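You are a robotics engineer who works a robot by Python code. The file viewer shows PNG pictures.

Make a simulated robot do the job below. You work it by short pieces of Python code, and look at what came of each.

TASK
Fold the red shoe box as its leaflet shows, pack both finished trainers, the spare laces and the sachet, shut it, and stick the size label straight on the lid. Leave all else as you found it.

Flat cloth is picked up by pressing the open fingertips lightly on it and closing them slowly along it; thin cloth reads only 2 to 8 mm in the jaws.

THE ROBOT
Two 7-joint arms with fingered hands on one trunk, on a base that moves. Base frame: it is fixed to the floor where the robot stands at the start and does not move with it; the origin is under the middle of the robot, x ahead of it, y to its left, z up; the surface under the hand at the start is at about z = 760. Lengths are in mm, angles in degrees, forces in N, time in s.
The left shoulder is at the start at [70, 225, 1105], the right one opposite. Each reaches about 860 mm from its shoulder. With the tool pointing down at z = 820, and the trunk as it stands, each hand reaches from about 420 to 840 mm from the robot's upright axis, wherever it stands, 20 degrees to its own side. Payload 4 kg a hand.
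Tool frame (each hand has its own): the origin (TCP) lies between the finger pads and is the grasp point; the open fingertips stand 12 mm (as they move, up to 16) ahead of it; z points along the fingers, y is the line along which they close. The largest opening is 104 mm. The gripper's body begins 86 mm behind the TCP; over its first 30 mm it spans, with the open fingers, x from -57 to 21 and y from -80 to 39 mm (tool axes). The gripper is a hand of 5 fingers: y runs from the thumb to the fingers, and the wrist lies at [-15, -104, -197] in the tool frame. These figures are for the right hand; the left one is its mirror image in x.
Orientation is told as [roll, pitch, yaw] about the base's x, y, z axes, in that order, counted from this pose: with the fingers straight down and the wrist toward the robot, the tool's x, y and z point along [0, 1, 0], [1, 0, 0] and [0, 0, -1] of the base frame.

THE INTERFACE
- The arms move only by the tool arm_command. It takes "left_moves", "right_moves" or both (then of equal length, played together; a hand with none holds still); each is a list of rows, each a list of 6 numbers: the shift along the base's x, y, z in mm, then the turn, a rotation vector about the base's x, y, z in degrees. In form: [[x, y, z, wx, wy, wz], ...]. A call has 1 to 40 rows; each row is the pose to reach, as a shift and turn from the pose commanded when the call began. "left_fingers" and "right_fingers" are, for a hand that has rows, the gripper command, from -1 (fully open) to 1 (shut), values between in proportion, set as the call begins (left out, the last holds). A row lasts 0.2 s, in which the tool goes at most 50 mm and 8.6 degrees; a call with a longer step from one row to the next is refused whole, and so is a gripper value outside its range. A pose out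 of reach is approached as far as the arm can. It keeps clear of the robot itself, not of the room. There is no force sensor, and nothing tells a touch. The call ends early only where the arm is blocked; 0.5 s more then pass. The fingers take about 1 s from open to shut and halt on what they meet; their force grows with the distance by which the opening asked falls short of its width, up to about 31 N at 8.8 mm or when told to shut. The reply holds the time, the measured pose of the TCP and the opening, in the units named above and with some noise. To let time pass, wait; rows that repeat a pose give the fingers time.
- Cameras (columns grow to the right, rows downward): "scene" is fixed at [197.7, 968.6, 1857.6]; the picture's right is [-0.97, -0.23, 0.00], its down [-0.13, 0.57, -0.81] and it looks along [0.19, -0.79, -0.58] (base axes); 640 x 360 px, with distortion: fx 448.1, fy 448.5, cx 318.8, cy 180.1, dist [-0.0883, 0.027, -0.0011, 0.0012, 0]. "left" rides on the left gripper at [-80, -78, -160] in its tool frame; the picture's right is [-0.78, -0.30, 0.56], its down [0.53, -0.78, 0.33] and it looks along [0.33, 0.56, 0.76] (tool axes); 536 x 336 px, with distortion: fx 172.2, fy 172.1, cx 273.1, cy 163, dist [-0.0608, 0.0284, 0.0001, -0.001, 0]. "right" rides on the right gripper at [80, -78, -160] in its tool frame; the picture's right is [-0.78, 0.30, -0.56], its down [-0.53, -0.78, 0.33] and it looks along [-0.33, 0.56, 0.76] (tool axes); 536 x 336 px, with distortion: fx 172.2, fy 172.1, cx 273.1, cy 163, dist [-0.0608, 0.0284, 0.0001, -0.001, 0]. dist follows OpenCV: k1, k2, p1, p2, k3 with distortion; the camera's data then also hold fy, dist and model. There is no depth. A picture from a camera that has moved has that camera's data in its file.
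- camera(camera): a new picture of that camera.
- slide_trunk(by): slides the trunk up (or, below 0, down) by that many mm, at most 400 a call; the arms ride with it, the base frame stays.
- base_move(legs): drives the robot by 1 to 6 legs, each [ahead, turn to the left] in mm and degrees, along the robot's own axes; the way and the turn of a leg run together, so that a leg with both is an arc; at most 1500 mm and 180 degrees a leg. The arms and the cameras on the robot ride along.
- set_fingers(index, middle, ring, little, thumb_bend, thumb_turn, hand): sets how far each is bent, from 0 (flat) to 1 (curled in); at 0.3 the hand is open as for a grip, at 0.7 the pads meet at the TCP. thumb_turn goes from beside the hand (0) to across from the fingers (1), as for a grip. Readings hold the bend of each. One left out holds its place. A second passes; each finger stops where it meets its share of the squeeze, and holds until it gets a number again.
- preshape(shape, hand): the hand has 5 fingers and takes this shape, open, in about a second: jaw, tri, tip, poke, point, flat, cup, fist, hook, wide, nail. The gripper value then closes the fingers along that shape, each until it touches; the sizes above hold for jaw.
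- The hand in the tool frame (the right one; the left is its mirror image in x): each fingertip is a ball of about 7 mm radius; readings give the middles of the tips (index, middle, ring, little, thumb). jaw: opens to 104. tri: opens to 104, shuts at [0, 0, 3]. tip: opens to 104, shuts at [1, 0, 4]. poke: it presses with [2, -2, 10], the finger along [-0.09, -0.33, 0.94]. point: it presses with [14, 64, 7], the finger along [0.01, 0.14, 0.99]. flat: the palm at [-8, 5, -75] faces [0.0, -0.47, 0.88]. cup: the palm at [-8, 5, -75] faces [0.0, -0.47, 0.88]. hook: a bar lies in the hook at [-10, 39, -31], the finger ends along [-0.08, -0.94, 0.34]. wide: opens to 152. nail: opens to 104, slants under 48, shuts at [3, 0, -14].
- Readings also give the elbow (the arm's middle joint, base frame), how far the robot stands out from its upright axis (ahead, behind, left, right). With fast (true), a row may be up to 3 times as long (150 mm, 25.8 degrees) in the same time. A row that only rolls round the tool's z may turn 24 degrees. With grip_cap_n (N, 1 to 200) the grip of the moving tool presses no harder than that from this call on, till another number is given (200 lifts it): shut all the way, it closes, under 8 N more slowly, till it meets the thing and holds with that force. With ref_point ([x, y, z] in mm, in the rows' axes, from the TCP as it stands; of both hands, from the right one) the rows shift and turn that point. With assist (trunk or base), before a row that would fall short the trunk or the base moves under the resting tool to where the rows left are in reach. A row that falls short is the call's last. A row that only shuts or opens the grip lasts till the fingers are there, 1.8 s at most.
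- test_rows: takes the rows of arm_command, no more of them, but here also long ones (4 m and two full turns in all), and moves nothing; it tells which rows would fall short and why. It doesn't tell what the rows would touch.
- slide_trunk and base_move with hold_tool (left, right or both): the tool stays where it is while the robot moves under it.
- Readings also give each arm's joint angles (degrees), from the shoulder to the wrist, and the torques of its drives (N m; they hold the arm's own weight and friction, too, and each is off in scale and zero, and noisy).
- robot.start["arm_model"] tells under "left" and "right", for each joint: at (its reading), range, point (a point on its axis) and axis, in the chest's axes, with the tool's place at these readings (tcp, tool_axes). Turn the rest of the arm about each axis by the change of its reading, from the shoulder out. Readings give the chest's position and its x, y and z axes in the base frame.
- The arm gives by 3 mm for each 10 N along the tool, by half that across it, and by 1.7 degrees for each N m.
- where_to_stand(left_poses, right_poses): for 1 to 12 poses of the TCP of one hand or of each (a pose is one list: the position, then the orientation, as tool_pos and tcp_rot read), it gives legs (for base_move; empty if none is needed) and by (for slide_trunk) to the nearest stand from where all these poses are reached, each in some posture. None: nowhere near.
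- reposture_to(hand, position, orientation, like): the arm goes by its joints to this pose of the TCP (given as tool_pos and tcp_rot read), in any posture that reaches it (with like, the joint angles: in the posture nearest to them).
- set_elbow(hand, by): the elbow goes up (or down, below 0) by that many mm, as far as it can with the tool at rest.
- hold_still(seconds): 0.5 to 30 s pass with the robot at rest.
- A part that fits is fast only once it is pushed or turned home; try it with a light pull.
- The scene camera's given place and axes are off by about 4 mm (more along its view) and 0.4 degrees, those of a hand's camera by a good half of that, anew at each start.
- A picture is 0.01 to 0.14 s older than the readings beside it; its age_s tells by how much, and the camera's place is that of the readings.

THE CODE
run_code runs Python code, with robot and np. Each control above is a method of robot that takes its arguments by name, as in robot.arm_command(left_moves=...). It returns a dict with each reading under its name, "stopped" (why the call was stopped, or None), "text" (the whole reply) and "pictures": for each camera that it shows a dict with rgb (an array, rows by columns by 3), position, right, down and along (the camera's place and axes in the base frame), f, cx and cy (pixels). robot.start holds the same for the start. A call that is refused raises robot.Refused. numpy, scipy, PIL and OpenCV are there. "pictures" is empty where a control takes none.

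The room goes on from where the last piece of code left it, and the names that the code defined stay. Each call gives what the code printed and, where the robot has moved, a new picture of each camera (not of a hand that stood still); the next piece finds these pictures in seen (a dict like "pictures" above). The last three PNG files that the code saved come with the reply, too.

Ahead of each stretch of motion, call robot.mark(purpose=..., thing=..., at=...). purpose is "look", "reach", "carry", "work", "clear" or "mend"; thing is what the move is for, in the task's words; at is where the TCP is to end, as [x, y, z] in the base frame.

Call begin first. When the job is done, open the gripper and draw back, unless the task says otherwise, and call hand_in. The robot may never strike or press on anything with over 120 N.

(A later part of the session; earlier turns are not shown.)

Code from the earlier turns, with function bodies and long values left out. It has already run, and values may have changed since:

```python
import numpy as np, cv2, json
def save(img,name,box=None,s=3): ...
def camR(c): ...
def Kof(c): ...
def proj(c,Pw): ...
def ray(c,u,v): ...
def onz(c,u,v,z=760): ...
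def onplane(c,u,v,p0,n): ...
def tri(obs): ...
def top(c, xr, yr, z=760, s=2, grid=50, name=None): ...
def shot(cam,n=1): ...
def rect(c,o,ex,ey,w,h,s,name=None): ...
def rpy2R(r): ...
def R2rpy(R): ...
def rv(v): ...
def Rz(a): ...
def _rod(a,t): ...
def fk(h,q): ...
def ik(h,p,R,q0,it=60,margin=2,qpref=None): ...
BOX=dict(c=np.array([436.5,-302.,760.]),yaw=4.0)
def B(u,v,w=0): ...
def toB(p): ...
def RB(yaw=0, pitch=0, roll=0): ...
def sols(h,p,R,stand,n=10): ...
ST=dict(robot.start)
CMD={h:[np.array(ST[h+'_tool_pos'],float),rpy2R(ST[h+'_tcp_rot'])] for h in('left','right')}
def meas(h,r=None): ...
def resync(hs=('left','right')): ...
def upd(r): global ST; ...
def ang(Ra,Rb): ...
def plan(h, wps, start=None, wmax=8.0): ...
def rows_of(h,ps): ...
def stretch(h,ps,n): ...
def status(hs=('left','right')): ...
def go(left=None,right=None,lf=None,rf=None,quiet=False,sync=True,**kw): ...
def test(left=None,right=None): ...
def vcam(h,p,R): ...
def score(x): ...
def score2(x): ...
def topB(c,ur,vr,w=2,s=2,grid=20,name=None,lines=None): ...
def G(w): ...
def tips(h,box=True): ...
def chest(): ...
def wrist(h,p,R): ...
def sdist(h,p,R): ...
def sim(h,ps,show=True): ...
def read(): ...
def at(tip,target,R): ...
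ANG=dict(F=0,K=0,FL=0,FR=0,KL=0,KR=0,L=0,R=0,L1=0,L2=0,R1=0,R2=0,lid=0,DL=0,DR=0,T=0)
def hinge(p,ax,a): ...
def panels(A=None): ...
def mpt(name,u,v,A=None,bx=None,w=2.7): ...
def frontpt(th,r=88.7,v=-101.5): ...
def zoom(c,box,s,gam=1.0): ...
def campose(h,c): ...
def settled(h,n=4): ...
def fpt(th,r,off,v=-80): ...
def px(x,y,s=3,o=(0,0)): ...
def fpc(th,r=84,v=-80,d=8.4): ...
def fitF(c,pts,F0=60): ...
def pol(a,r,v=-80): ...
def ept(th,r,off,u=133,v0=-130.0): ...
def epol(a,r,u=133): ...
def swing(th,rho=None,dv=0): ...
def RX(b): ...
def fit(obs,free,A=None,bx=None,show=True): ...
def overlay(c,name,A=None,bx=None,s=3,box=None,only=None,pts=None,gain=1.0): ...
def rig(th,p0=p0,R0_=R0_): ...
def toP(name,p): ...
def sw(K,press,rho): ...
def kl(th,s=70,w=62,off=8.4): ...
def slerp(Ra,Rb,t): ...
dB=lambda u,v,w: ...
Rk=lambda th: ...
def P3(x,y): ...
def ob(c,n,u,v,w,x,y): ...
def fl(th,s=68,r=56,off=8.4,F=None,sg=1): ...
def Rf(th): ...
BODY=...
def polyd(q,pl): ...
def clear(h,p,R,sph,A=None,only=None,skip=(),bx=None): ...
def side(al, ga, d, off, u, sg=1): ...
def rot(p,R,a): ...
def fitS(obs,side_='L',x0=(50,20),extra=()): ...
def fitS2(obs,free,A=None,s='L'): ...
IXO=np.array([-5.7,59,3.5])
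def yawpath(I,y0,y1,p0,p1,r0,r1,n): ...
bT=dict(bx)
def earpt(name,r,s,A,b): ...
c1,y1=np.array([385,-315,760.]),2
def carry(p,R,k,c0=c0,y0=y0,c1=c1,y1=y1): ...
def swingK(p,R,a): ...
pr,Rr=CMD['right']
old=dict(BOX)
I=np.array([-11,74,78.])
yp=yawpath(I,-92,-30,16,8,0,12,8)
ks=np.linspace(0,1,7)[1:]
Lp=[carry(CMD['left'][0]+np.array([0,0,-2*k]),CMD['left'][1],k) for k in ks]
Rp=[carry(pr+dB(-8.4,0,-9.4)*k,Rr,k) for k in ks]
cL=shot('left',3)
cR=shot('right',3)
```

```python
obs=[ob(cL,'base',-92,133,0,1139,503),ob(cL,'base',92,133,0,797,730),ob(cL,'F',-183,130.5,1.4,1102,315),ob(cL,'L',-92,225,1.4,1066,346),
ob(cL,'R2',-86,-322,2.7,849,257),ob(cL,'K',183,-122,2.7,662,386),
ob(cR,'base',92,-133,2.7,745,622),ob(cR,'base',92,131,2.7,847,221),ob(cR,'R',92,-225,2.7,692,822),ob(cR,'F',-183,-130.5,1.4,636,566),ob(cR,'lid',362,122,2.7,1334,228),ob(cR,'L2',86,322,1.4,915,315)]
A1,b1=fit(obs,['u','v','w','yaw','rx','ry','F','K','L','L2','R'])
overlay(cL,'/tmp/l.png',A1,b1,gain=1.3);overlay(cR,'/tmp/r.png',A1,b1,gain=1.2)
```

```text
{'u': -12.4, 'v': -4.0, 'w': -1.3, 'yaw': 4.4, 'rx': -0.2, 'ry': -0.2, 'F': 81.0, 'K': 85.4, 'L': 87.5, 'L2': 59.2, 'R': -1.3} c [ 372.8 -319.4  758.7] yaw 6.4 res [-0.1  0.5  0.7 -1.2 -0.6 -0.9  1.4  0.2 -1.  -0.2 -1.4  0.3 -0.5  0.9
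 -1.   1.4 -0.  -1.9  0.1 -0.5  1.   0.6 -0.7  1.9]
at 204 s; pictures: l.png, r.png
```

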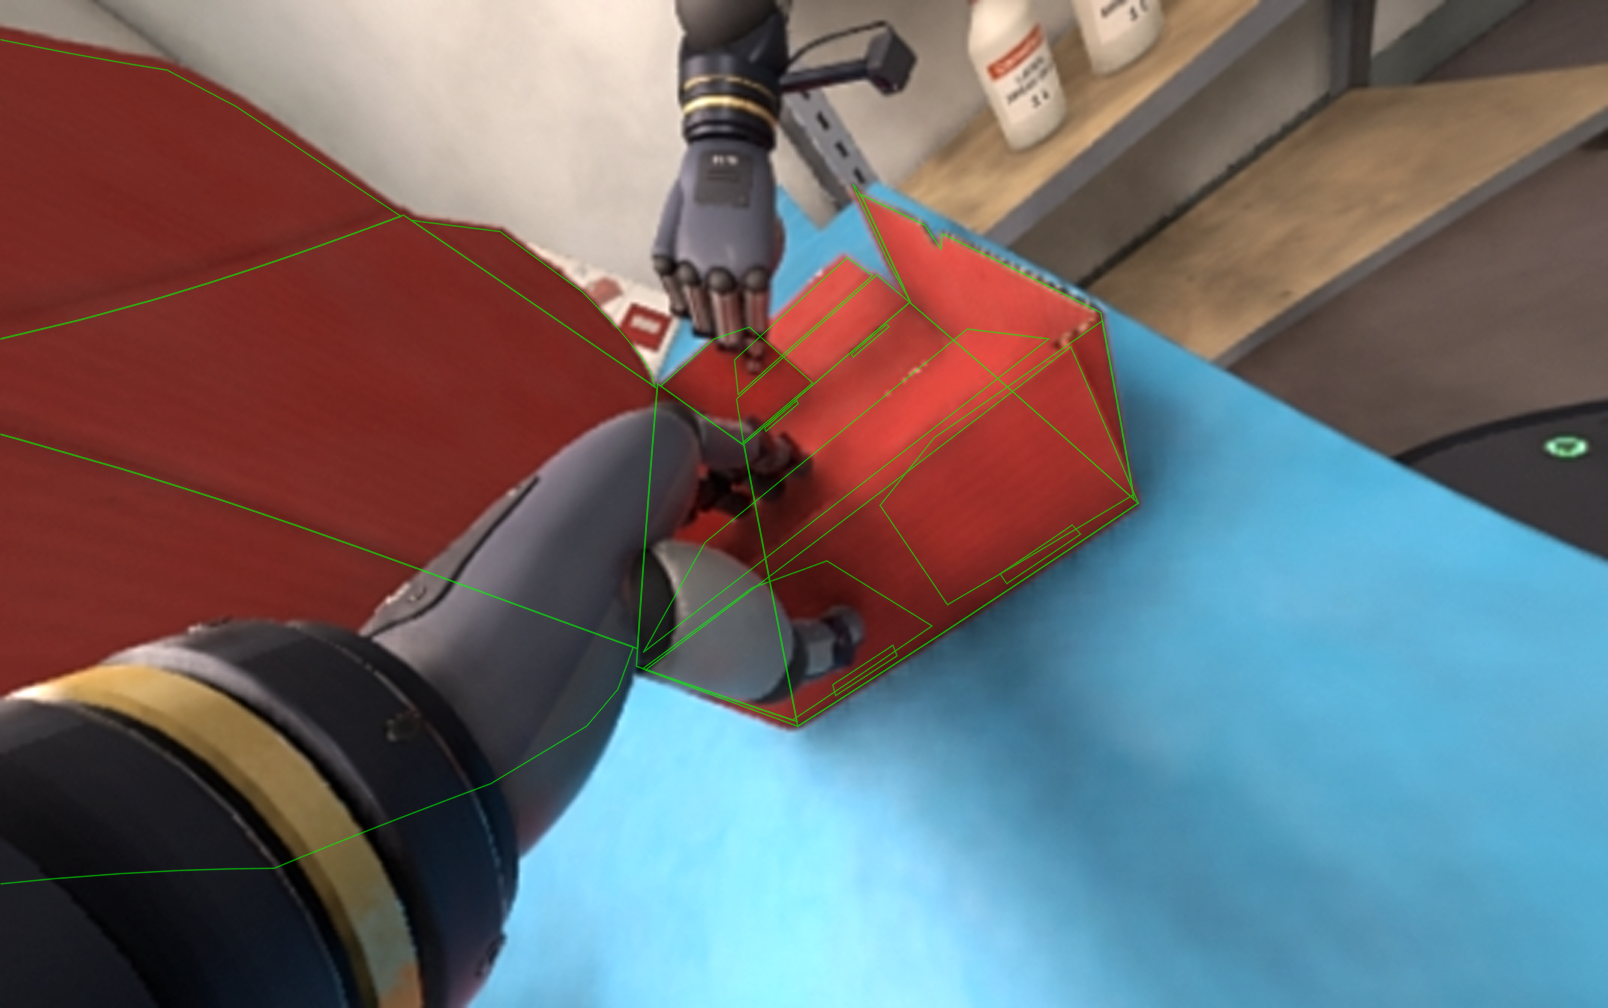

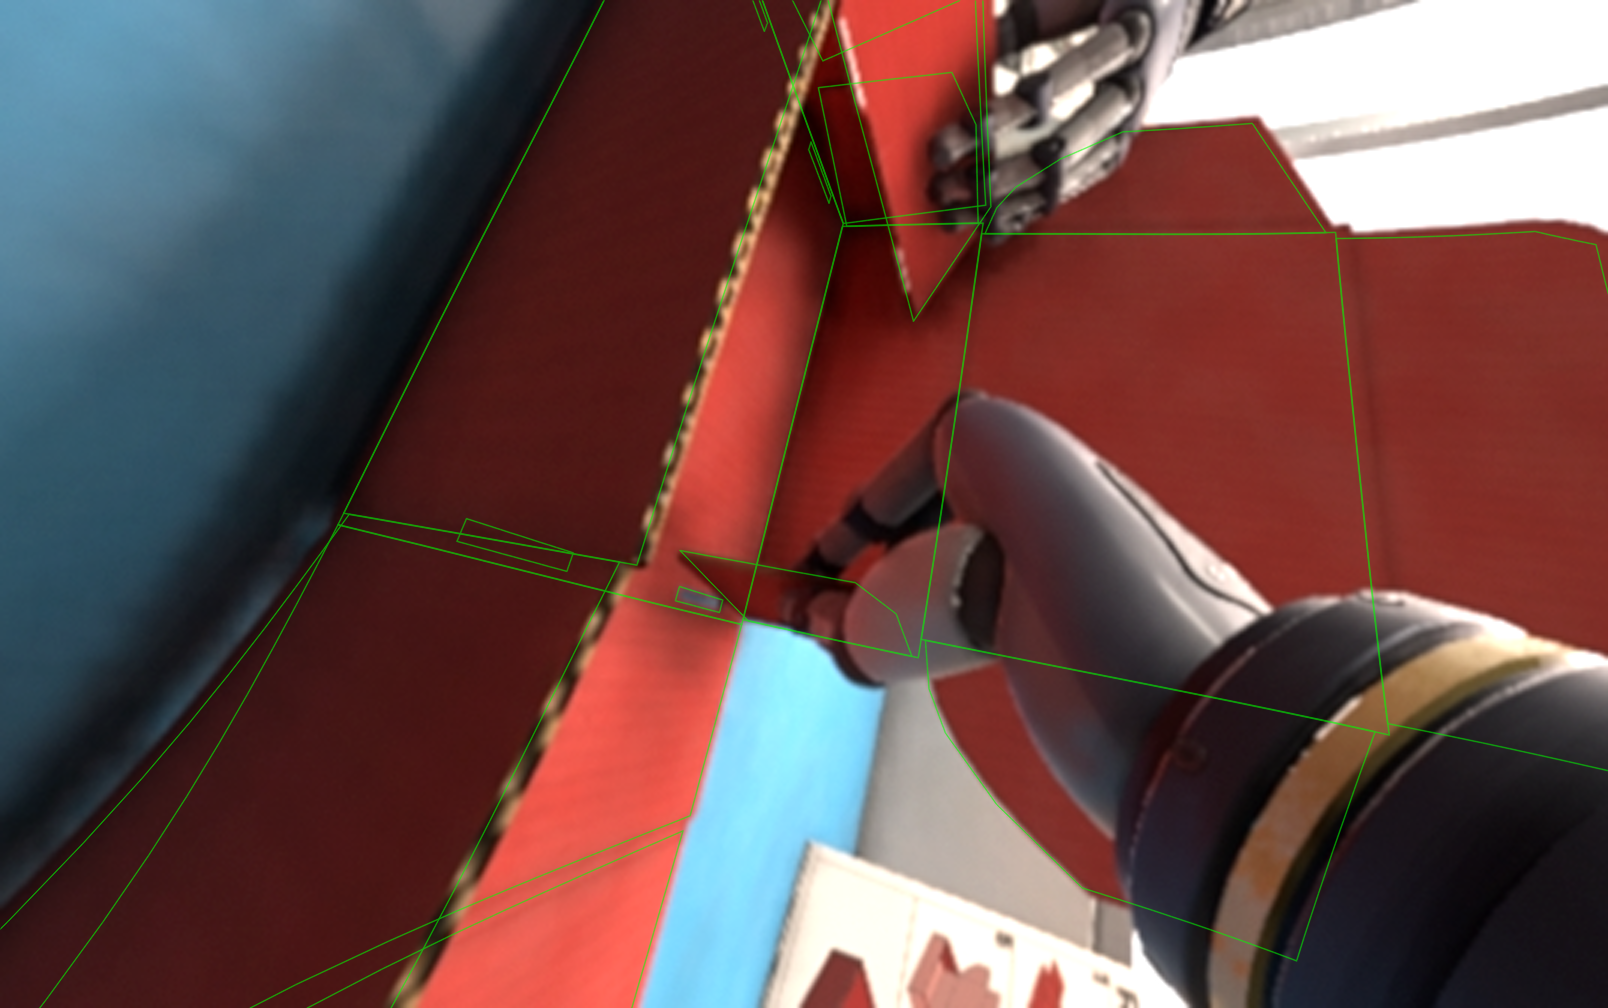

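```python
BOX.update(c=np.array([372.8,-319.4,760.]),yaw=6.4);ANG.update(F=81,K=85.4,L=87.5,L1=57,L2=57)
status();print(tips('left'),ST['left_bend'])
pl,Rl=CMD['left'];Ic=toB(pl+Rl@np.array(IXO));print('cmd index',Ic)
for d in(50,55,60):print(d,toB(side(87.5,114,d,8.4,0)).round(1),toB(side(89,138,d,8.4,0)).round(1))
def yp2(I0,I1,y0,y1,p0,p1,r0,r1,n):
    out=[]
    for k in np.linspace(0,1,n+1)[1:]:
        R=RB(y0+(y1-y0)*k,p0+(p1-p0)*k,r0+(r1-r0)*k);out.append((at(IXO,B(*(np.array(I0)+(np.array(I1)-I0)*k)),R),R))
    return out
yp=yp2(Ic,Ic+[-6,0,0],-96.4,-26,16,6,0,12,9)
for p,R in yp:
    t=toB(p+np.array([[-5.7,59,3.5],[11,59,4],[28.6,59.8,0.4],[42.7,57,-18.5],[0,-82,-12],[0,-58,2]])@R.T).round()
    print(t.tolist(),wrist('left',p,R).round(),clear('left',p,R,BODY,{'K':89,'F':85}))
sim('left',yp);test(yp)
```

```text
left box [ 19.3 132.9  67.8] pos [ 377.2 -185.2  827.8] rpy [-0.2, -16.4, -90.0] err [ 0.  -1.5  1.7] 0.4 w 58.6 q [48, 30, -70, 99, 89, -49, -45] elb [214, 227, 989]
right box [  25.4 -113.6   58.7] pos [ 410.7 -429.5  818.7] rpy [-40.2, 0.6, 77.5] err [1.3 2.5 1.6] 0.4 w 0.0 q [-2, 78, -34, 124, 31, -20, -22] elb [72, -706, 1100]
[[  7.1  76.1  82.7]
 [ 23.4  73.5  81.1]
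 [ 41.3  72.5  84.2]
 [ 56.3  78.9 101.5]
 [ 20.9 145.   62. ]] [0.3, 0.29, 0.3, 0.3, 0.65, 1.0]
cmd index [ 7.11038844 77.72764665 79.03926926]
50 [ 0.  82.5 86.3] [-0.  88.8 64.8]
55 [ 0.  77.9 84.5] [-0.  85.4 61.1]
60 [ 0.  73.2 82.6] [-0.  82.  57.5]
[[6.0, 78.0, 79.0], [23.0, 78.0, 79.0], [41.0, 79.0, 83.0], [54.0, 87.0, 101.0], [8.0, 218.0, 58.0], [9.0, 191.0, 51.0]] [358. -32. 991.] (29, 'k4', 'DL')
[[6.0, 78.0, 79.0], [22.0, 80.0, 79.0], [39.0, 84.0, 84.0], [51.0, 93.0, 102.0], [-12.0, 217.0, 61.0], [-7.0, 191.0, 53.0]] [325. -39. 996.] (41, 'k4', 'DL')
[[5.0, 78.0, 79.0], [21.0, 83.0, 80.0], [37.0, 88.0, 85.0], [48.0, 99.0, 103.0], [-32.0, 214.0, 64.0], [-23.0, 189.0, 55.0]] [ 294.  -52. 1000.] (47, 'tm', 'L')
[[4.0, 78.0, 79.0], [19.0, 85.0, 80.0], [35.0, 92.0, 85.0], [43.0, 104.0, 105.0], [-51.0, 208.0, 66.0], [-39.0, 184.0, 58.0]] [ 266.  -69. 1004.] (41, 'tm', 'L')
[[4.0, 78.0, 79.0], [18.0, 87.0, 80.0], [32.0, 96.0, 86.0], [38.0, 108.0, 106.0], [-69.0, 199.0, 69.0], [-54.0, 178.0, 60.0]] [ 241.  -90. 1008.] (33, 'tm', 'L')
[[3.0, 78.0, 79.0], [16.0, 89.0, 81.0], [28.0, 100.0, 87.0], [33.0, 112.0, 107.0], [-86.0, 188.0, 72.0], [-68.0, 169.0, 62.0]] [ 220. -115. 1011.] (25, 'tm', 'L')
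[[2.0, 78.0, 79.0], [13.0, 90.0, 81.0], [24.0, 103.0, 88.0], [27.0, 115.0, 108.0], [-102.0, 174.0, 75.0], [-81.0, 159.0, 65.0]] [ 204. -142. 1015.] (19, 'tm', 'L2')
[[2.0, 78.0, 79.0], [11.0, 92.0, 82.0], [20.0, 105.0, 88.0], [21.0, 117.0, 109.0], [-115.0, 159.0, 78.0], [-92.0, 147.0, 67.0]] [ 192. -171. 1018.] (17, 'tm', 'L2')
[[1.0, 78.0, 79.0], [8.0, 93.0, 82.0], [15.0, 107.0, 89.0], [15.0, 118.0, 110.0], [-125.0, 142.0, 81.0], [-101.0, 134.0, 69.0]] [ 185. -201. 1021.] (22, 'tm', 'F')
(415, 0, [47, 33, -73, 107, 74, -43, -27], [205, 239, 991])
(387, 0, [45, 33, -73, 113, 56, -44, -9], [194, 242, 983])
(364, 0, [40, 32, -71, 118, 40, -50, 6], [181, 235, 965])
(345, 0, [36, 29, -69, 122, 26, -58, 17], [169, 220, 945])
(334, 0, [32, 25, -69, 125, 15, -67, 25], [160, 198, 926])
(329, 0, [29, 21, -70, 125, 5, -77, 32], [154, 171, 910])
(333, 0, [27, 15, -72, 125, -3, -86, 36], [150, 141, 898])
(343, 0, [26, 10, -73, 123, -10, -95, 40], [148, 108, 890])
(359, 0, [25, 4, -74, 119, -15, -103, 44], [146, 76, 885])
(359, 0, [25, 4, -74, 119, -15, -103, 44], [146, 76, 885])
every row is in reach
left fingertips at the last pose, as now bent (base frame): [[365.0, -243.0, 842.0], [370.0, -227.0, 844.0], [376.0, -212.0, 851.0], [375.0, -200.0, 872.0], [299.0, -213.0, 834.0]]
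at 204 s; pictures: scene
```

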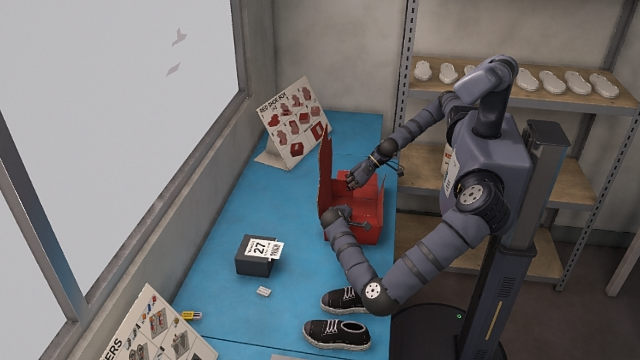

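```python
print([j['range'] for j in robot.start['arm_model']['left']['joints']] if 'joints' in robot.start['arm_model']['left'] else robot.start['arm_model']['left'])
I1=Ic+[-6,2,0]
yp=yp2(Ic,I1,-96.4,-20,16,10,0,12,10)
pr2=yp2(I1,[I1[0],84,57],-20,-17,10,0,12,12,5)
for p,R in yp[-4:]+pr2:
    t=toB(p+np.array([[-5.7,59,3.5],[11,105,-15],[35,105,-20],[52,95,-35],[0,-82,-12],[0,-50,2]])@R.T).round()
    print(t.tolist(),wrist('left',p,R).round(),clear('left',p,R,BODY,{'K':89,'F':85}))
sim('left',yp+pr2);test(yp+pr2)
```

```text
{'at': [80.86, 22.53, -56.68, 115.86, 53.84, -115.17, 72.19], 'range': [[-66.0, 170.0], [-23.0, 147.0], [-147.0, 147.0], [2.0, 144.0], [-164.0, 164.0], [-115.0, 115.0], [-172.0, 172.0]], 'point': [[69.8, 155.1, 0.1], [69.8, 225.1, 0.1], [160.1, 263.0, -14.5], [378.8, 336.1, -38.5], [395.3, 250.8, 13.4], [388.0, 69.2, 120.1], [421.1, 69.2, 76.2]], 'axis': [[0.0, -1.0, 0.0001], [0.1587, 0.0001, 0.9873], [-0.912, -0.3832, 0.1467], [0.0752, -0.5075, -0.8584], [0.0348, 0.8616, -0.5063], [-0.7603, -0.306, -0.573], [-0.6019, 0.0, 0.7986]], 'slides': [False, False, False, False, False, False, False], 'tcp': [492.4, 54.2, -77.1], 'tool_axes': [[0.0, 1.0, -0.0001], [1.0, 0.0, 0.0001], [0.0001, -0.0001, -1.0]]}
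[[3.0, 79.0, 79.0], [42.0, 61.0, 109.0], [57.0, 80.0, 117.0], [57.0, 99.0, 132.0], [-98.0, 178.0, 66.0], [-72.0, 156.0, 59.0]] [ 200. -128. 1003.] (16, 'tm', 'L')
[[2.0, 79.0, 79.0], [44.0, 67.0, 109.0], [55.0, 86.0, 117.0], [53.0, 105.0, 133.0], [-111.0, 164.0, 68.0], [-82.0, 146.0, 60.0]] [ 185. -155. 1005.] (12, 'tm', 'L2')
[[2.0, 80.0, 79.0], [44.0, 72.0, 108.0], [53.0, 93.0, 118.0], [48.0, 111.0, 133.0], [-122.0, 148.0, 69.0], [-91.0, 134.0, 61.0]] [ 175. -185. 1007.] (13, 'tm', 'F')
[[1.0, 80.0, 79.0], [44.0, 77.0, 108.0], [50.0, 99.0, 118.0], [43.0, 116.0, 134.0], [-131.0, 130.0, 71.0], [-98.0, 122.0, 63.0]] [ 170. -215. 1008.] (17, 'tm', 'F')
[[1.0, 81.0, 75.0], [45.0, 78.0, 102.0], [52.0, 100.0, 112.0], [44.0, 117.0, 129.0], [-132.0, 130.0, 71.0], [-99.0, 122.0, 62.0]] [ 175. -217. 1011.] (16, 'tm', 'F')
[[1.0, 81.0, 70.0], [46.0, 79.0, 96.0], [53.0, 101.0, 106.0], [46.0, 117.0, 123.0], [-132.0, 129.0, 72.0], [-100.0, 121.0, 61.0]] [ 181. -220. 1013.] (15, 'tm', 'F')
[[1.0, 82.0, 66.0], [47.0, 80.0, 91.0], [54.0, 102.0, 100.0], [47.0, 118.0, 118.0], [-133.0, 129.0, 72.0], [-101.0, 121.0, 61.0]] [ 187. -222. 1015.] (15, 'tm', 'F')
[[1.0, 83.0, 61.0], [48.0, 81.0, 85.0], [54.0, 103.0, 94.0], [48.0, 119.0, 112.0], [-133.0, 128.0, 73.0], [-101.0, 121.0, 60.0]] [ 193. -225. 1016.] (14, 'tm', 'F')
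[[1.0, 84.0, 57.0], [49.0, 82.0, 79.0], [55.0, 104.0, 88.0], [50.0, 120.0, 107.0], [-133.0, 127.0, 73.0], [-102.0, 121.0, 60.0]] [ 200. -227. 1018.] (12, 'tm', 'F')
(417, 0, [47, 33, -72, 106, 75, -43, -29], [203, 239, 990])
(390, 0, [44, 34, -72, 112, 58, -43, -11], [191, 244, 982])
(366, 0, [39, 33, -70, 118, 41, -47, 4], [176, 238, 964])
(347, 0, [34, 31, -68, 122, 27, -54, 15], [160, 225, 943])
(334, 0, [29, 27, -68, 124, 15, -63, 23], [147, 206, 923])
(328, 0, [26, 22, -68, 126, 4, -71, 29], [136, 181, 905])
(328, 0, [23, 17, -69, 126, -5, -80, 34], [127, 152, 890])
(336, 0, [21, 12, -71, 124, -14, -88, 38], [120, 121, 879])
(349, 0, [19, 7, -72, 121, -21, -95, 41], [115, 89, 873])
(368, 0, [18, 1, -74, 117, -28, -102, 44], [111, 57, 871])
(371, 0, [18, 0, -73, 116, -26, -103, 44], [112, 52, 871])
(375, 0, [18, -1, -71, 116, -25, -104, 43], [112, 48, 871])
(379, 0, [18, -1, -70, 115, -24, -105, 43], [113, 43, 872])
(383, 0, [18, -2, -69, 114, -22, -106, 42], [113, 39, 872])
(387, 0, [18, -3, -68, 113, -21, -107, 41], [114, 34, 873])
(387, 0, [18, -3, -68, 113, -21, -107, 41], [114, 34, 873])
every row is in reach
left fingertips at the last pose, as now bent (base frame): [[364.0, -236.0, 820.0], [368.0, -220.0, 822.0], [371.0, -204.0, 829.0], [370.0, -193.0, 850.0], [294.0, -217.0, 820.0]]
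at 204 s; pictures: scene
```

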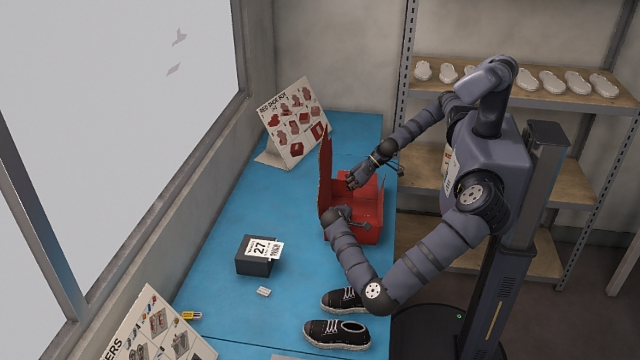

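```python
robot.mark(purpose='reach',thing='front wall of the red shoe box',at=yp[-1][0].round().tolist())
upd(robot.set_fingers(hand='left',thumb_bend=0.1,middle=0.08,ring=0.08,little=0.08))
print(ST['left_bend'],tips('left'))
Rp=plan('right',[(CMD['right'][0]+dB(-2.5,0,-4.5),None,1)])
go(yp,Rp)
print(ST['left_bend'],tips('left'),ST['left_fingertips'])
cL=shot('left',3);cR=shot('right',3)
overlay(cL,'/tmp/l.png',gain=1.3);overlay(cR,'/tmp/r.png',gain=1.2)
```

```text
[0.33, 0.09, 0.08, 0.1, 0.14, 0.97] [[  6.9  80.1  79.6]
 [ 20.6  44.8 103.3]
 [ 41.6  50.2 106.6]
 [ 62.7  69.2 115.1]
 [ 26.5 204.3  51. ]]
left box [-53.4 103.4  75.7] pos [ 308.2 -222.6  835.7] rpy [11.8, -10.3, -13.9] err [-0.8 -1.   2.4] 0.5 w 125.5 q [17, 1, -73, 118, -29, -101, 43] elb [108, 54, 868]
right box [  23.6 -116.8   54.4] pos [ 409.3 -432.8  814.4] rpy [-40.4, 0.6, 77.5] err [ 2.1 -0.6  1.8] 0.6 w 0.0 q [-3, 78, -34, 124, 30, -19, -22] elb [70, -706, 1102]
[0.27, 0.09, 0.08, 0.07, 0.03, 0.97] [[   0.3   69.5   83.6]
 [  34.1   80.   104.6]
 [  33.1  100.1  111.6]
 [  21.3  121.8  128.8]
 [-125.3  130.6   69.4]] [[-13.6, 62.5, 0.6], [10.8, 93.9, -10.3], [30.6, 87.4, -14.7], [50.6, 72.2, -31.2], [2.1, -76.7, -7.3]]
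at 208 s; pictures: scene, right, left, l.png, r.png
```

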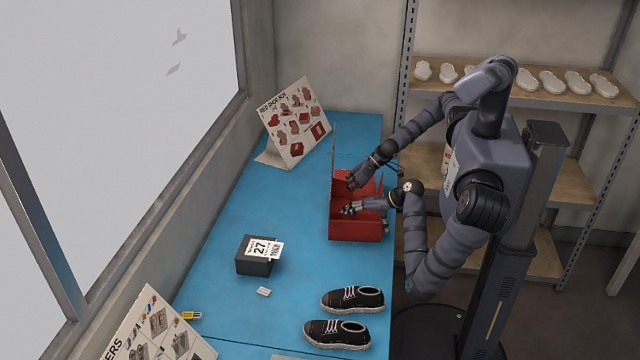

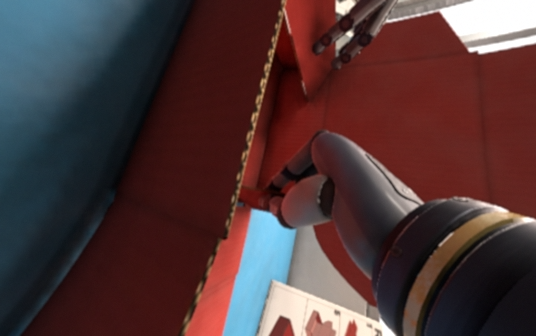

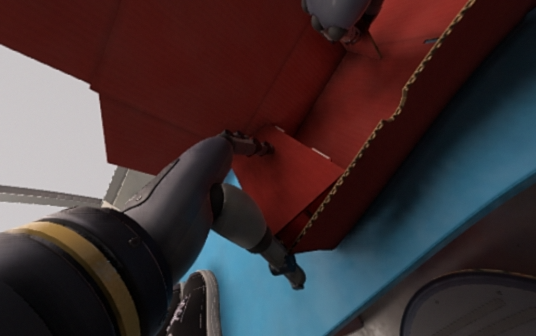

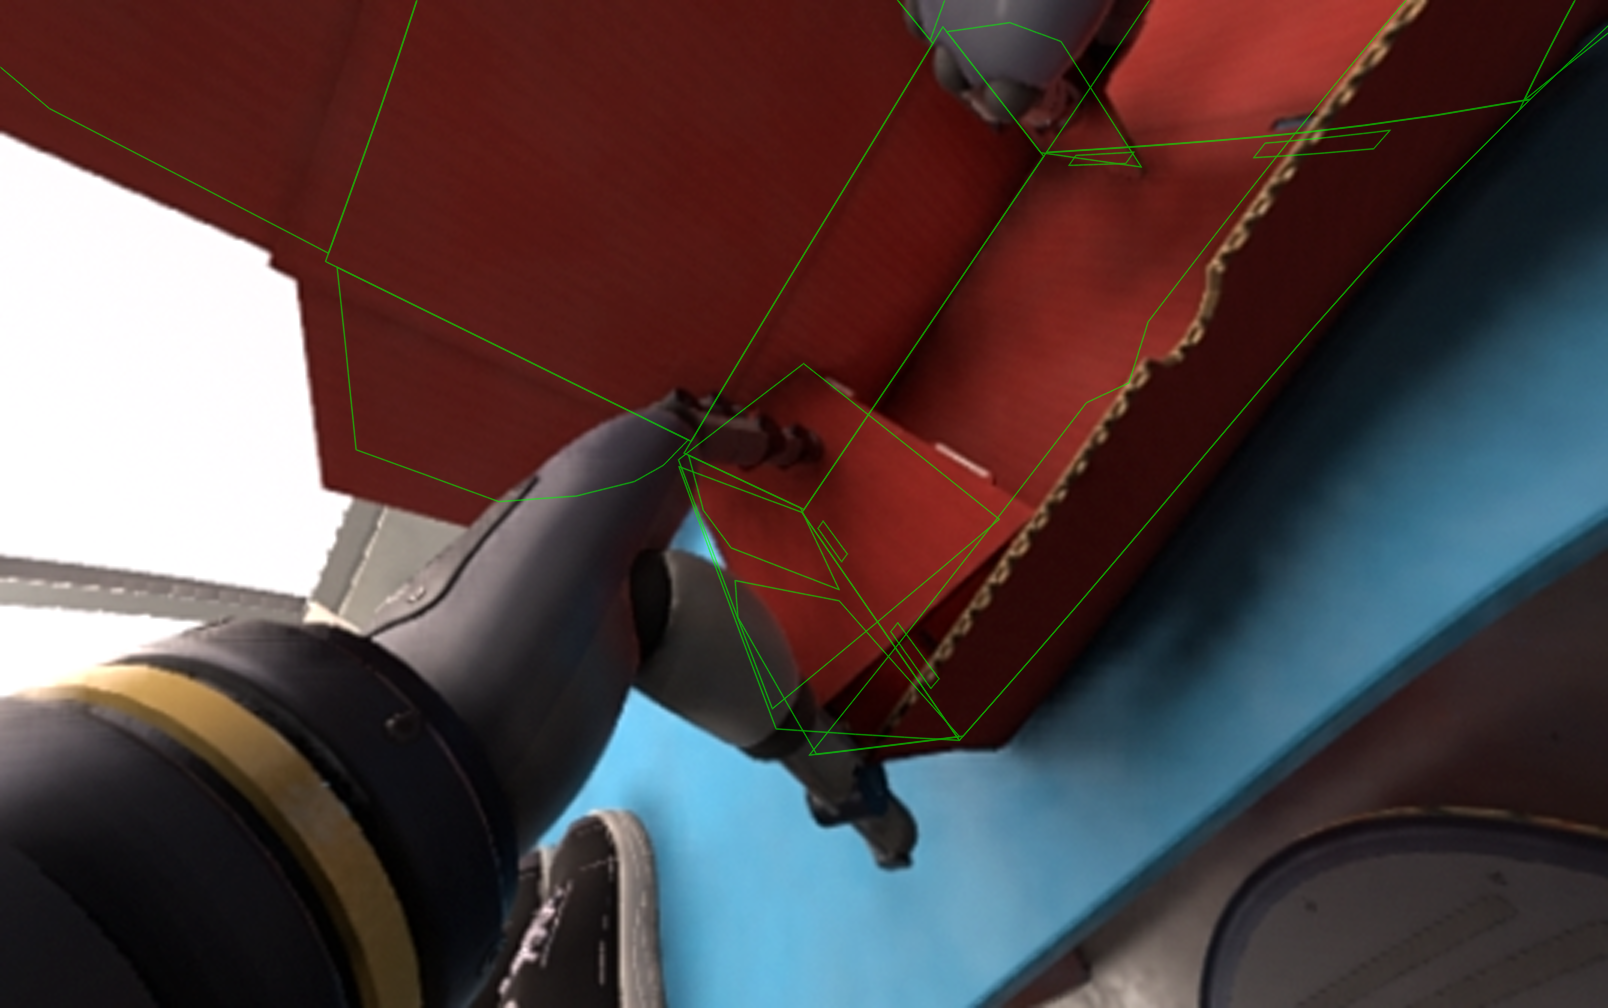

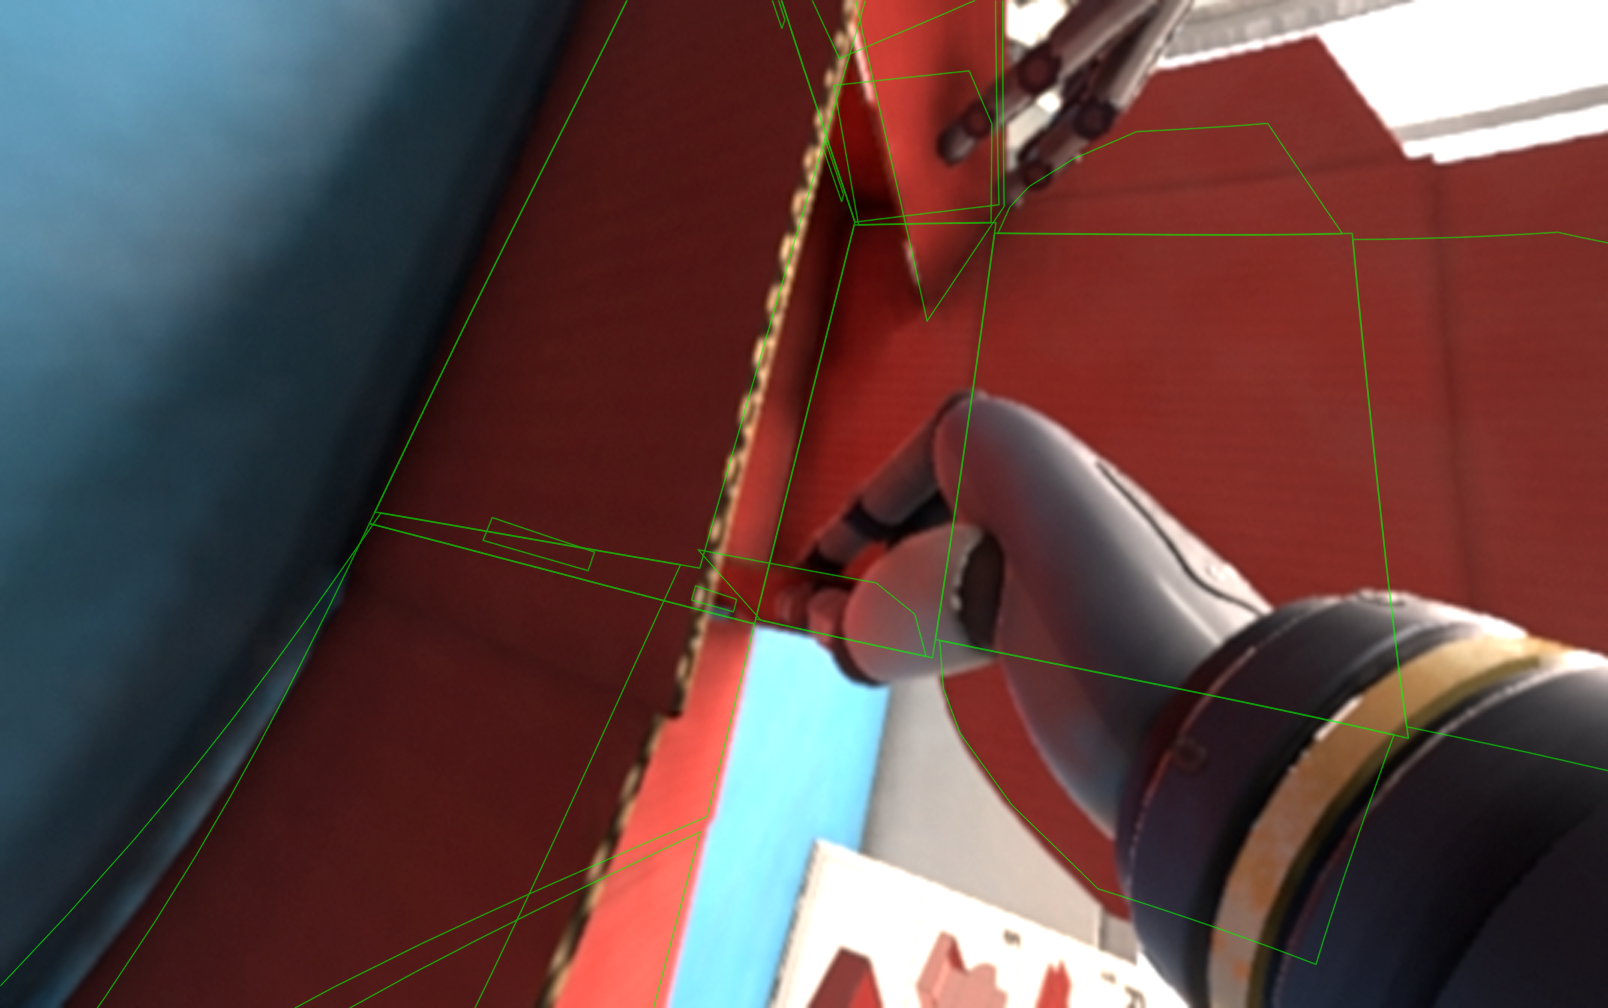

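```python
obs=[ob(cL,'base',-92,133,0,1002,749),ob(cL,'lid',362,122,2.7,270,255),ob(cL,'DL',328,204,2.7,324,487),ob(cL,'F',-183,11,1.4,1149,362),ob(cL,'L2',-30,323.5,1.4,938,446),ob(cL,'L2',-67,323.5,1.4,989,475),ob(cL,'L2',-89,231,0,818,702),
ob(cL,'base',-30,-127,2.7,1273,126),
ob(cR,'base',92,-133,2.7,755,626),ob(cR,'R',92,-225,2.7,710,820),ob(cR,'F',-183,-130.5,1.4,678,714),ob(cR,'lid',362,122,2.7,1432,157),ob(cR,'L2',67,323.5,1.4,917,283),ob(cR,'L2',-30,323.5,1.4,872,100)]
A1,b1=fit(obs,['u','v','yaw','F','K','L','L2','lid'])
overlay(cL,'/tmp/l.png',A1,b1,gain=1.5);overlay(cR,'/tmp/r.png',A1,b1,gain=1.2)
```

```text
{'u': -6.2, 'v': -9.0, 'yaw': 3.5, 'F': 81.6, 'K': 90.7, 'L': 85.2, 'L2': 59.9, 'lid': 0.5} c [ 367.6 -329.1  760. ] yaw 9.9 res [ 1.4 -1.6  1.2  2.5 -1.7 -0.9  0.6 -3.3 -1.2 -2.3  4.2  1.3 -4.1  6.2
  0.4 -1.4  0.4  1.4  1.6  0.1 -0.5 -2.1 -1.  -1.2 -0.5  2.3 -1.   5.6]
at 208 s; pictures: l.png, r.png
```

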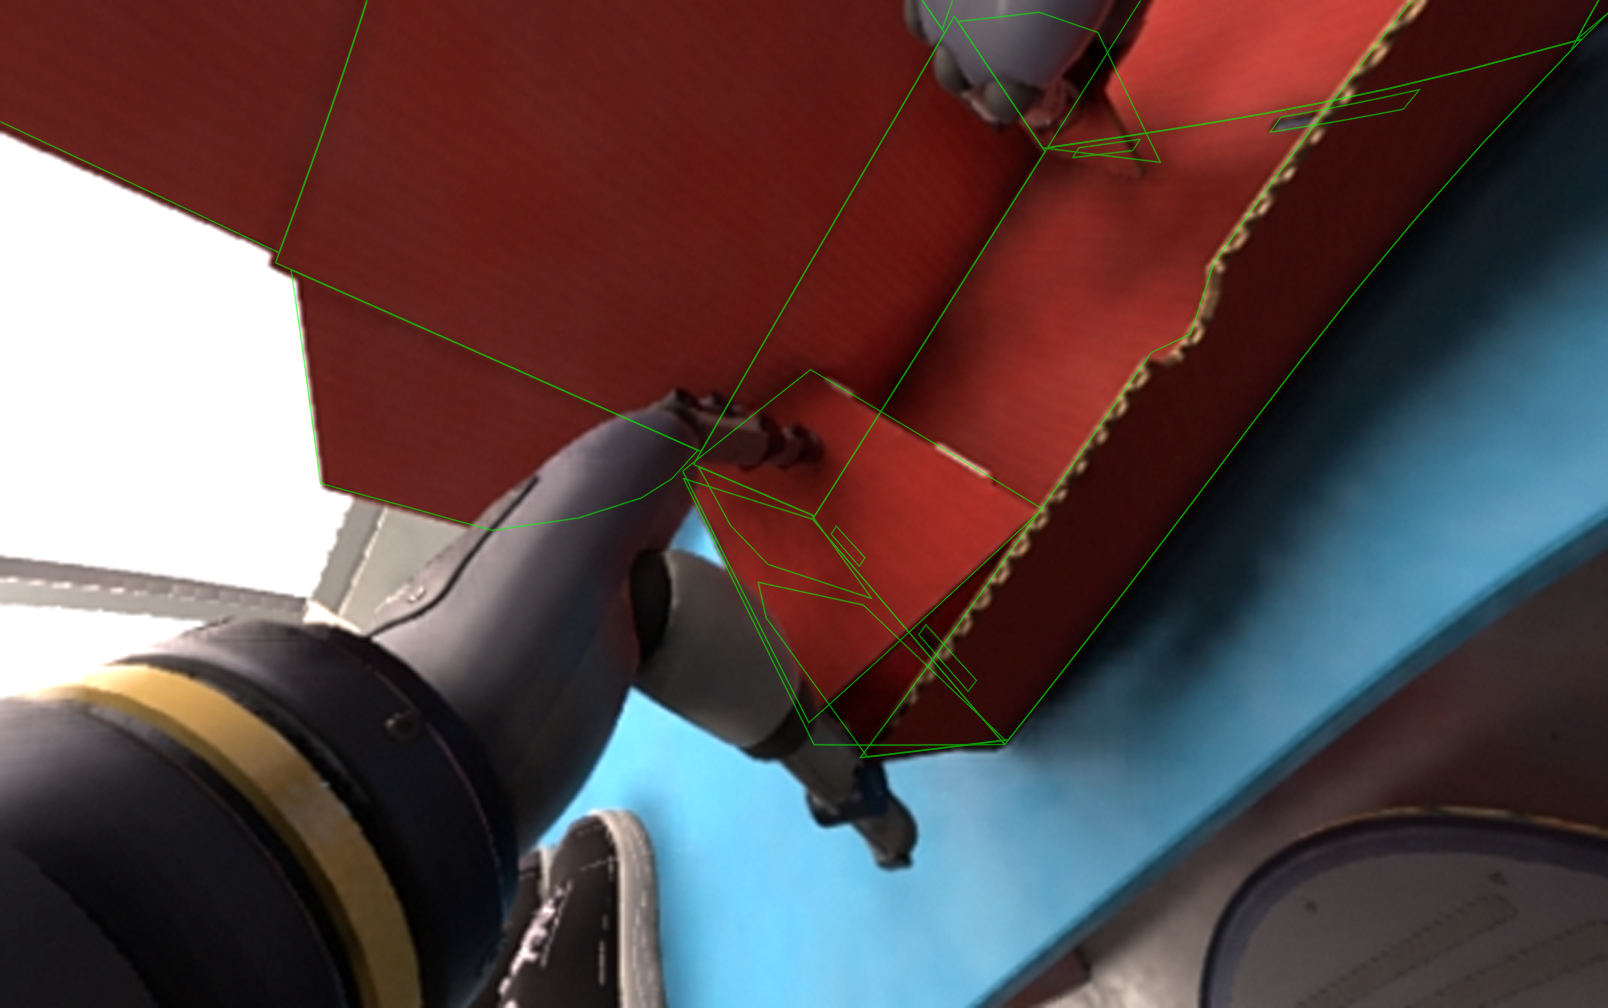

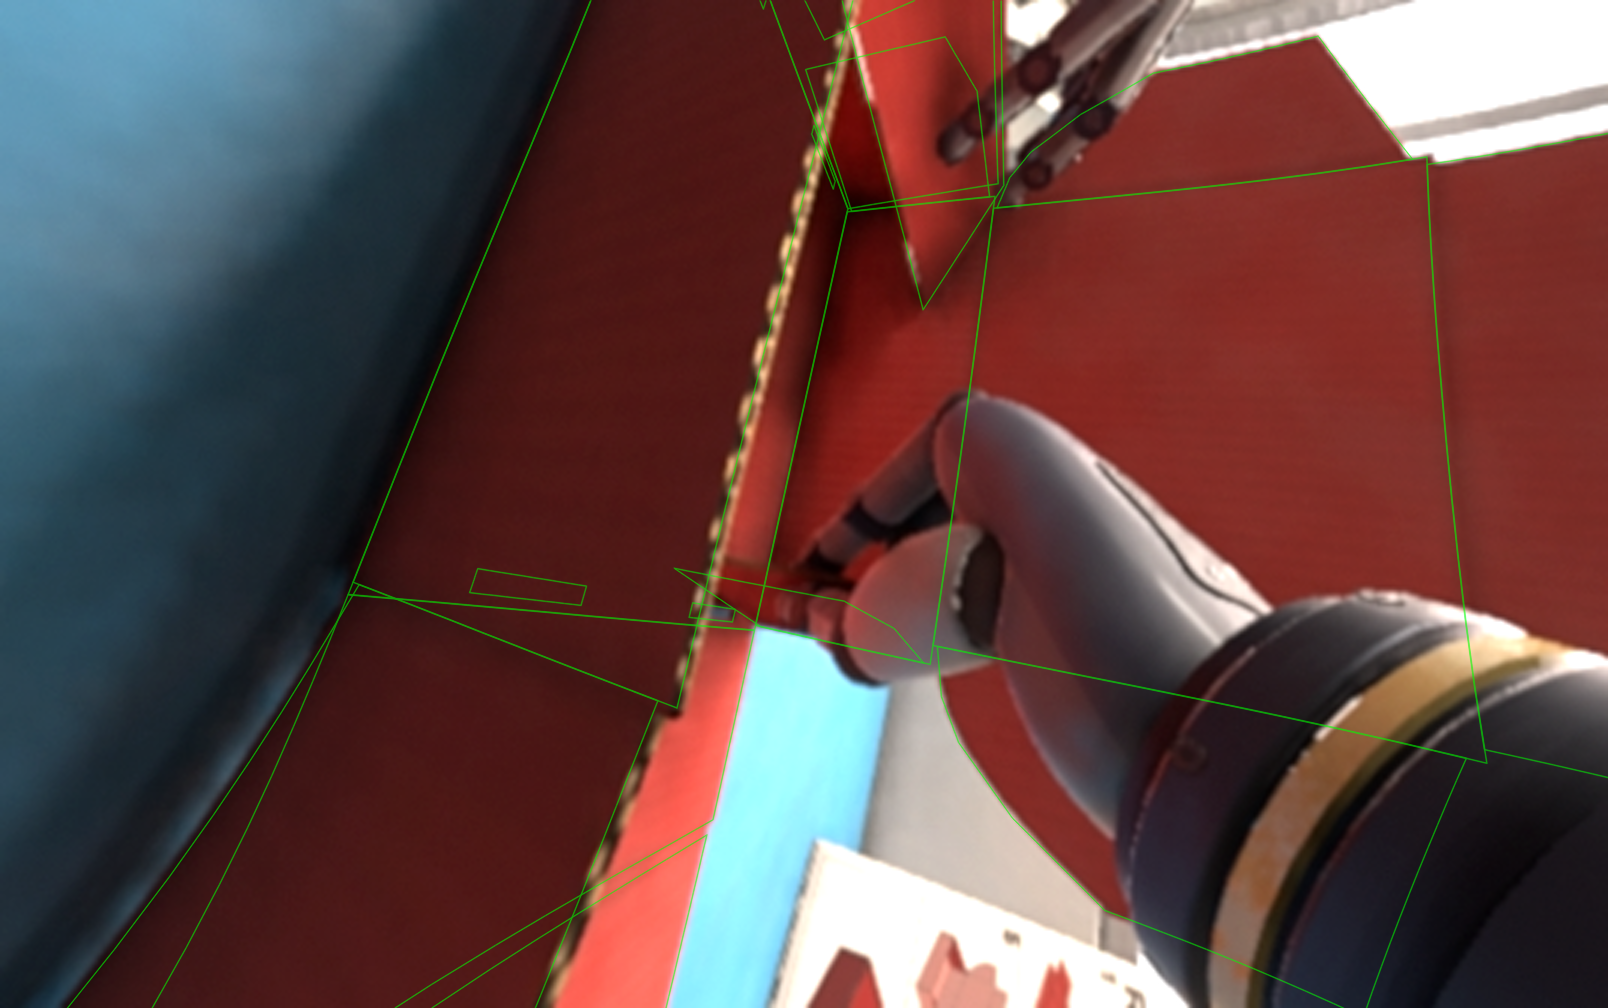

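```python
BOX.update(c=np.array([367.6,-329.1,760.]),yaw=9.9);ANG.update(F=81.6,K=90.5,L=88,L1=58,L2=58,lid=0.5)
status();print(tips('left'))
pl,Rl=CMD['left'];Ic=toB(pl+Rl@np.array(IXO));print('cmd index',Ic)
y1=yp2(Ic,Ic+[-3,-3,1],-23.5,-22,10,2,12,12,2)
y2=yp2(Ic+[-3,-3,1],Ic+[-6,-5,1],-22,-13,2,2,12,10,3)
y3=yp2(Ic+[-6,-5,1],Ic+[-6,-5,1],-13,-13,2,7,10,10,1)
for p,R in y1+y2+y3:
    t=toB(p+np.array([[-5.7,59,3.5],[1,-76,-7],[0,-70,-28],[0,-55,2]])@R.T).round()
    print(t.tolist(),wrist('left',p,R).round(),clear('left',p,R,BODY,{'K':89,'F':85}))
sim('left',y1+y2+y3);test(y1+y2+y3)
save(zoom(cL,(220,190,360,310),8,0.6),'/tmp/z.png',None,1)
```

```text
left box [-40.2 115.1  75.7] pos [ 308.2 -222.6  835.7] rpy [11.8, -10.3, -13.9] err [-0.9 -1.   2.4] 0.5 w 125.5 q [17, 1, -73, 118, -29, -101, 43] elb [108, 54, 868]
right box [  23.3 -109.3   54.4] pos [ 409.3 -432.8  814.4] rpy [-40.4, 0.6, 77.5] err [ 2.  -0.8  1.8] 0.6 w 0.0 q [-3, 78, -34, 124, 30, -19, -22] elb [70, -706, 1102]
[[  11.3   78.    83.6]
 [  45.7   86.5  104.6]
 [  46.   106.6  111.6]
 [  35.5  128.9  128.8]
 [-110.3  146.6   69.4]]
cmd index [12.76585449 88.17268006 79.03926926]
[[11.0, 87.0, 80.0], [-112.0, 143.0, 77.0], [-111.0, 137.0, 98.0], [-92.0, 135.0, 70.0]] [ 180. -222. 1022.] (20, 'tm', 'L2')
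[[10.0, 85.0, 80.0], [-114.0, 140.0, 87.0], [-111.0, 133.0, 108.0], [-94.0, 133.0, 79.0]] [ 192. -229. 1035.] (28, 'tm', 'L2')
[[9.0, 85.0, 80.0], [-118.0, 133.0, 87.0], [-114.0, 126.0, 108.0], [-97.0, 127.0, 79.0]] [ 191. -236. 1035.] (30, 'tm', 'F')
[[8.0, 84.0, 80.0], [-121.0, 126.0, 87.0], [-117.0, 119.0, 108.0], [-100.0, 120.0, 79.0]] [ 190. -244. 1035.] (30, 'tm', 'F')
[[7.0, 83.0, 80.0], [-124.0, 118.0, 87.0], [-120.0, 113.0, 108.0], [-103.0, 114.0, 79.0]] [ 189. -251. 1035.] (30, 'tm', 'F')
[[7.0, 83.0, 80.0], [-124.0, 118.0, 75.0], [-122.0, 113.0, 96.0], [-103.0, 114.0, 69.0]] [ 173. -250. 1020.] (22, 'tm', 'F')
(372, 0, [18, -2, -71, 116, -26, -105, 41], [110, 40, 870])
(377, 0, [18, -5, -68, 115, -23, -108, 39], [114, 25, 873])
(382, 0, [18, -6, -68, 114, -25, -110, 41], [111, 16, 873])
(388, 0, [17, -7, -68, 113, -27, -111, 43], [109, 8, 873])
(393, 0, [17, -9, -68, 112, -28, -111, 45], [106, 1, 874])
(391, 0, [16, -7, -72, 112, -32, -109, 48], [101, 12, 870])
(391, 0, [16, -7, -72, 112, -32, -109, 48], [101, 12, 870])
every row is in reach
left fingertips at the last pose, as now bent (base frame): [[362.0, -255.0, 843.0], [393.0, -234.0, 862.0], [387.0, -215.0, 869.0], [370.0, -197.0, 886.0], [223.0, -233.0, 836.0]]
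at 208 s; pictures: scene, z.png
```

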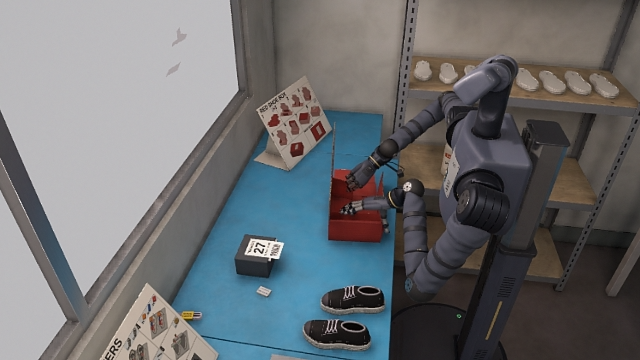

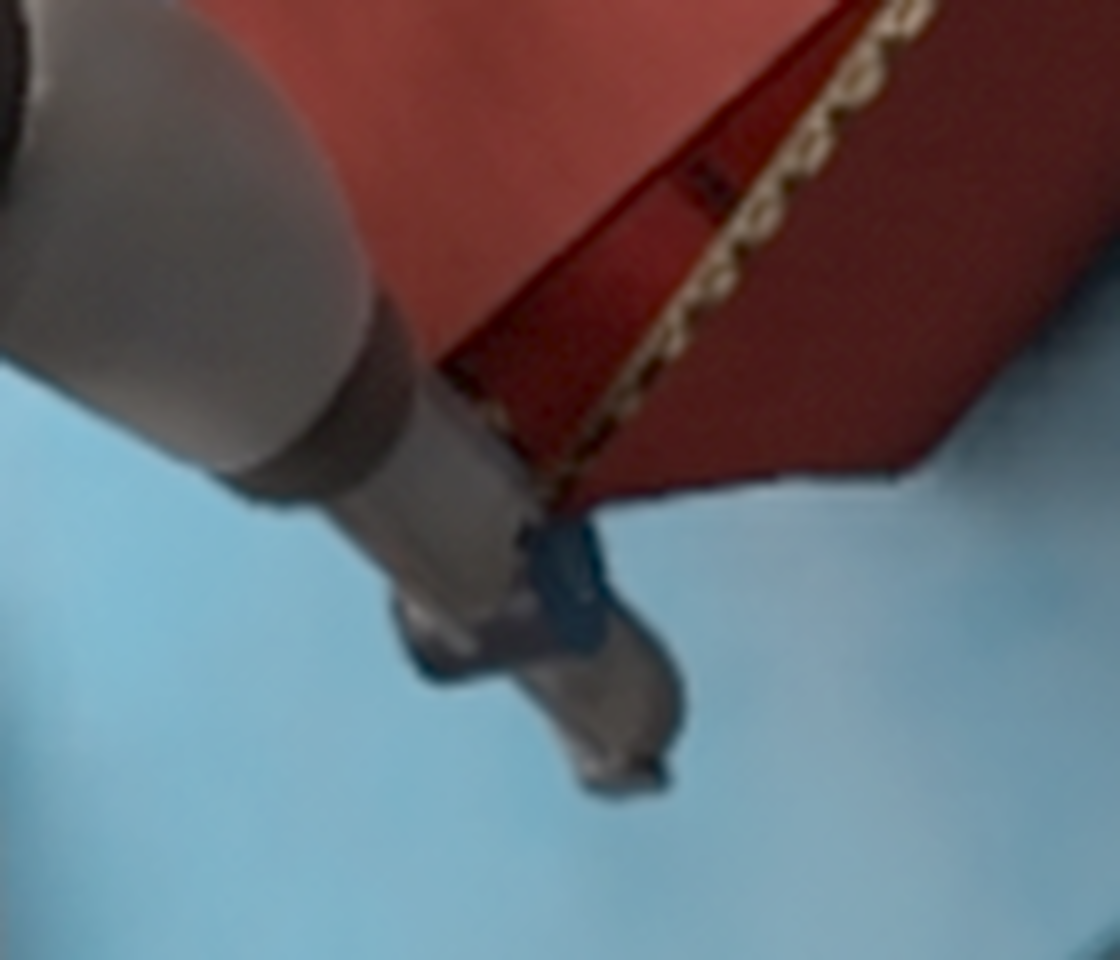

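```python
robot.mark(purpose='reach',thing='front wall of the red shoe box',at=y3[-1][0].round().tolist())
go(y1+y2+y3)
print(ST['left_bend'],tips('left'),ST['left_fingertips'])
cL=shot('left',3);cR=shot('right',3)
overlay(cL,'/tmp/l.png',gain=1.6);overlay(cR,'/tmp/r.png',gain=1.2)
```

```text
left box [-49.4 100.6  78.7] pos [ 301.6 -238.5  838.7] rpy [9.9, -7.5, -3.0] err [ 0.3 -0.7  1.4] 0.5 w 123.0 q [26, -4, -79, 112, -22, -114, 59] elb [154, 28, 887]
[0.28, 0.09, 0.08, 0.07, 0.04, 1.0] [[   6.2   75.    82.2]
 [  41.8   88.8  102.9]
 [  40.4  109.5  110.3]
 [  25.2  129.1  127.2]
 [-123.8  118.6   75.8]] [[-13.1, 59.9, 2.1], [10.8, 93.9, -10.3], [31.8, 89.0, -14.9], [50.6, 72.2, -31.2], [2.2, -76.2, -6.8]]
at 210 s; pictures: scene, left, l.png, r.png
```

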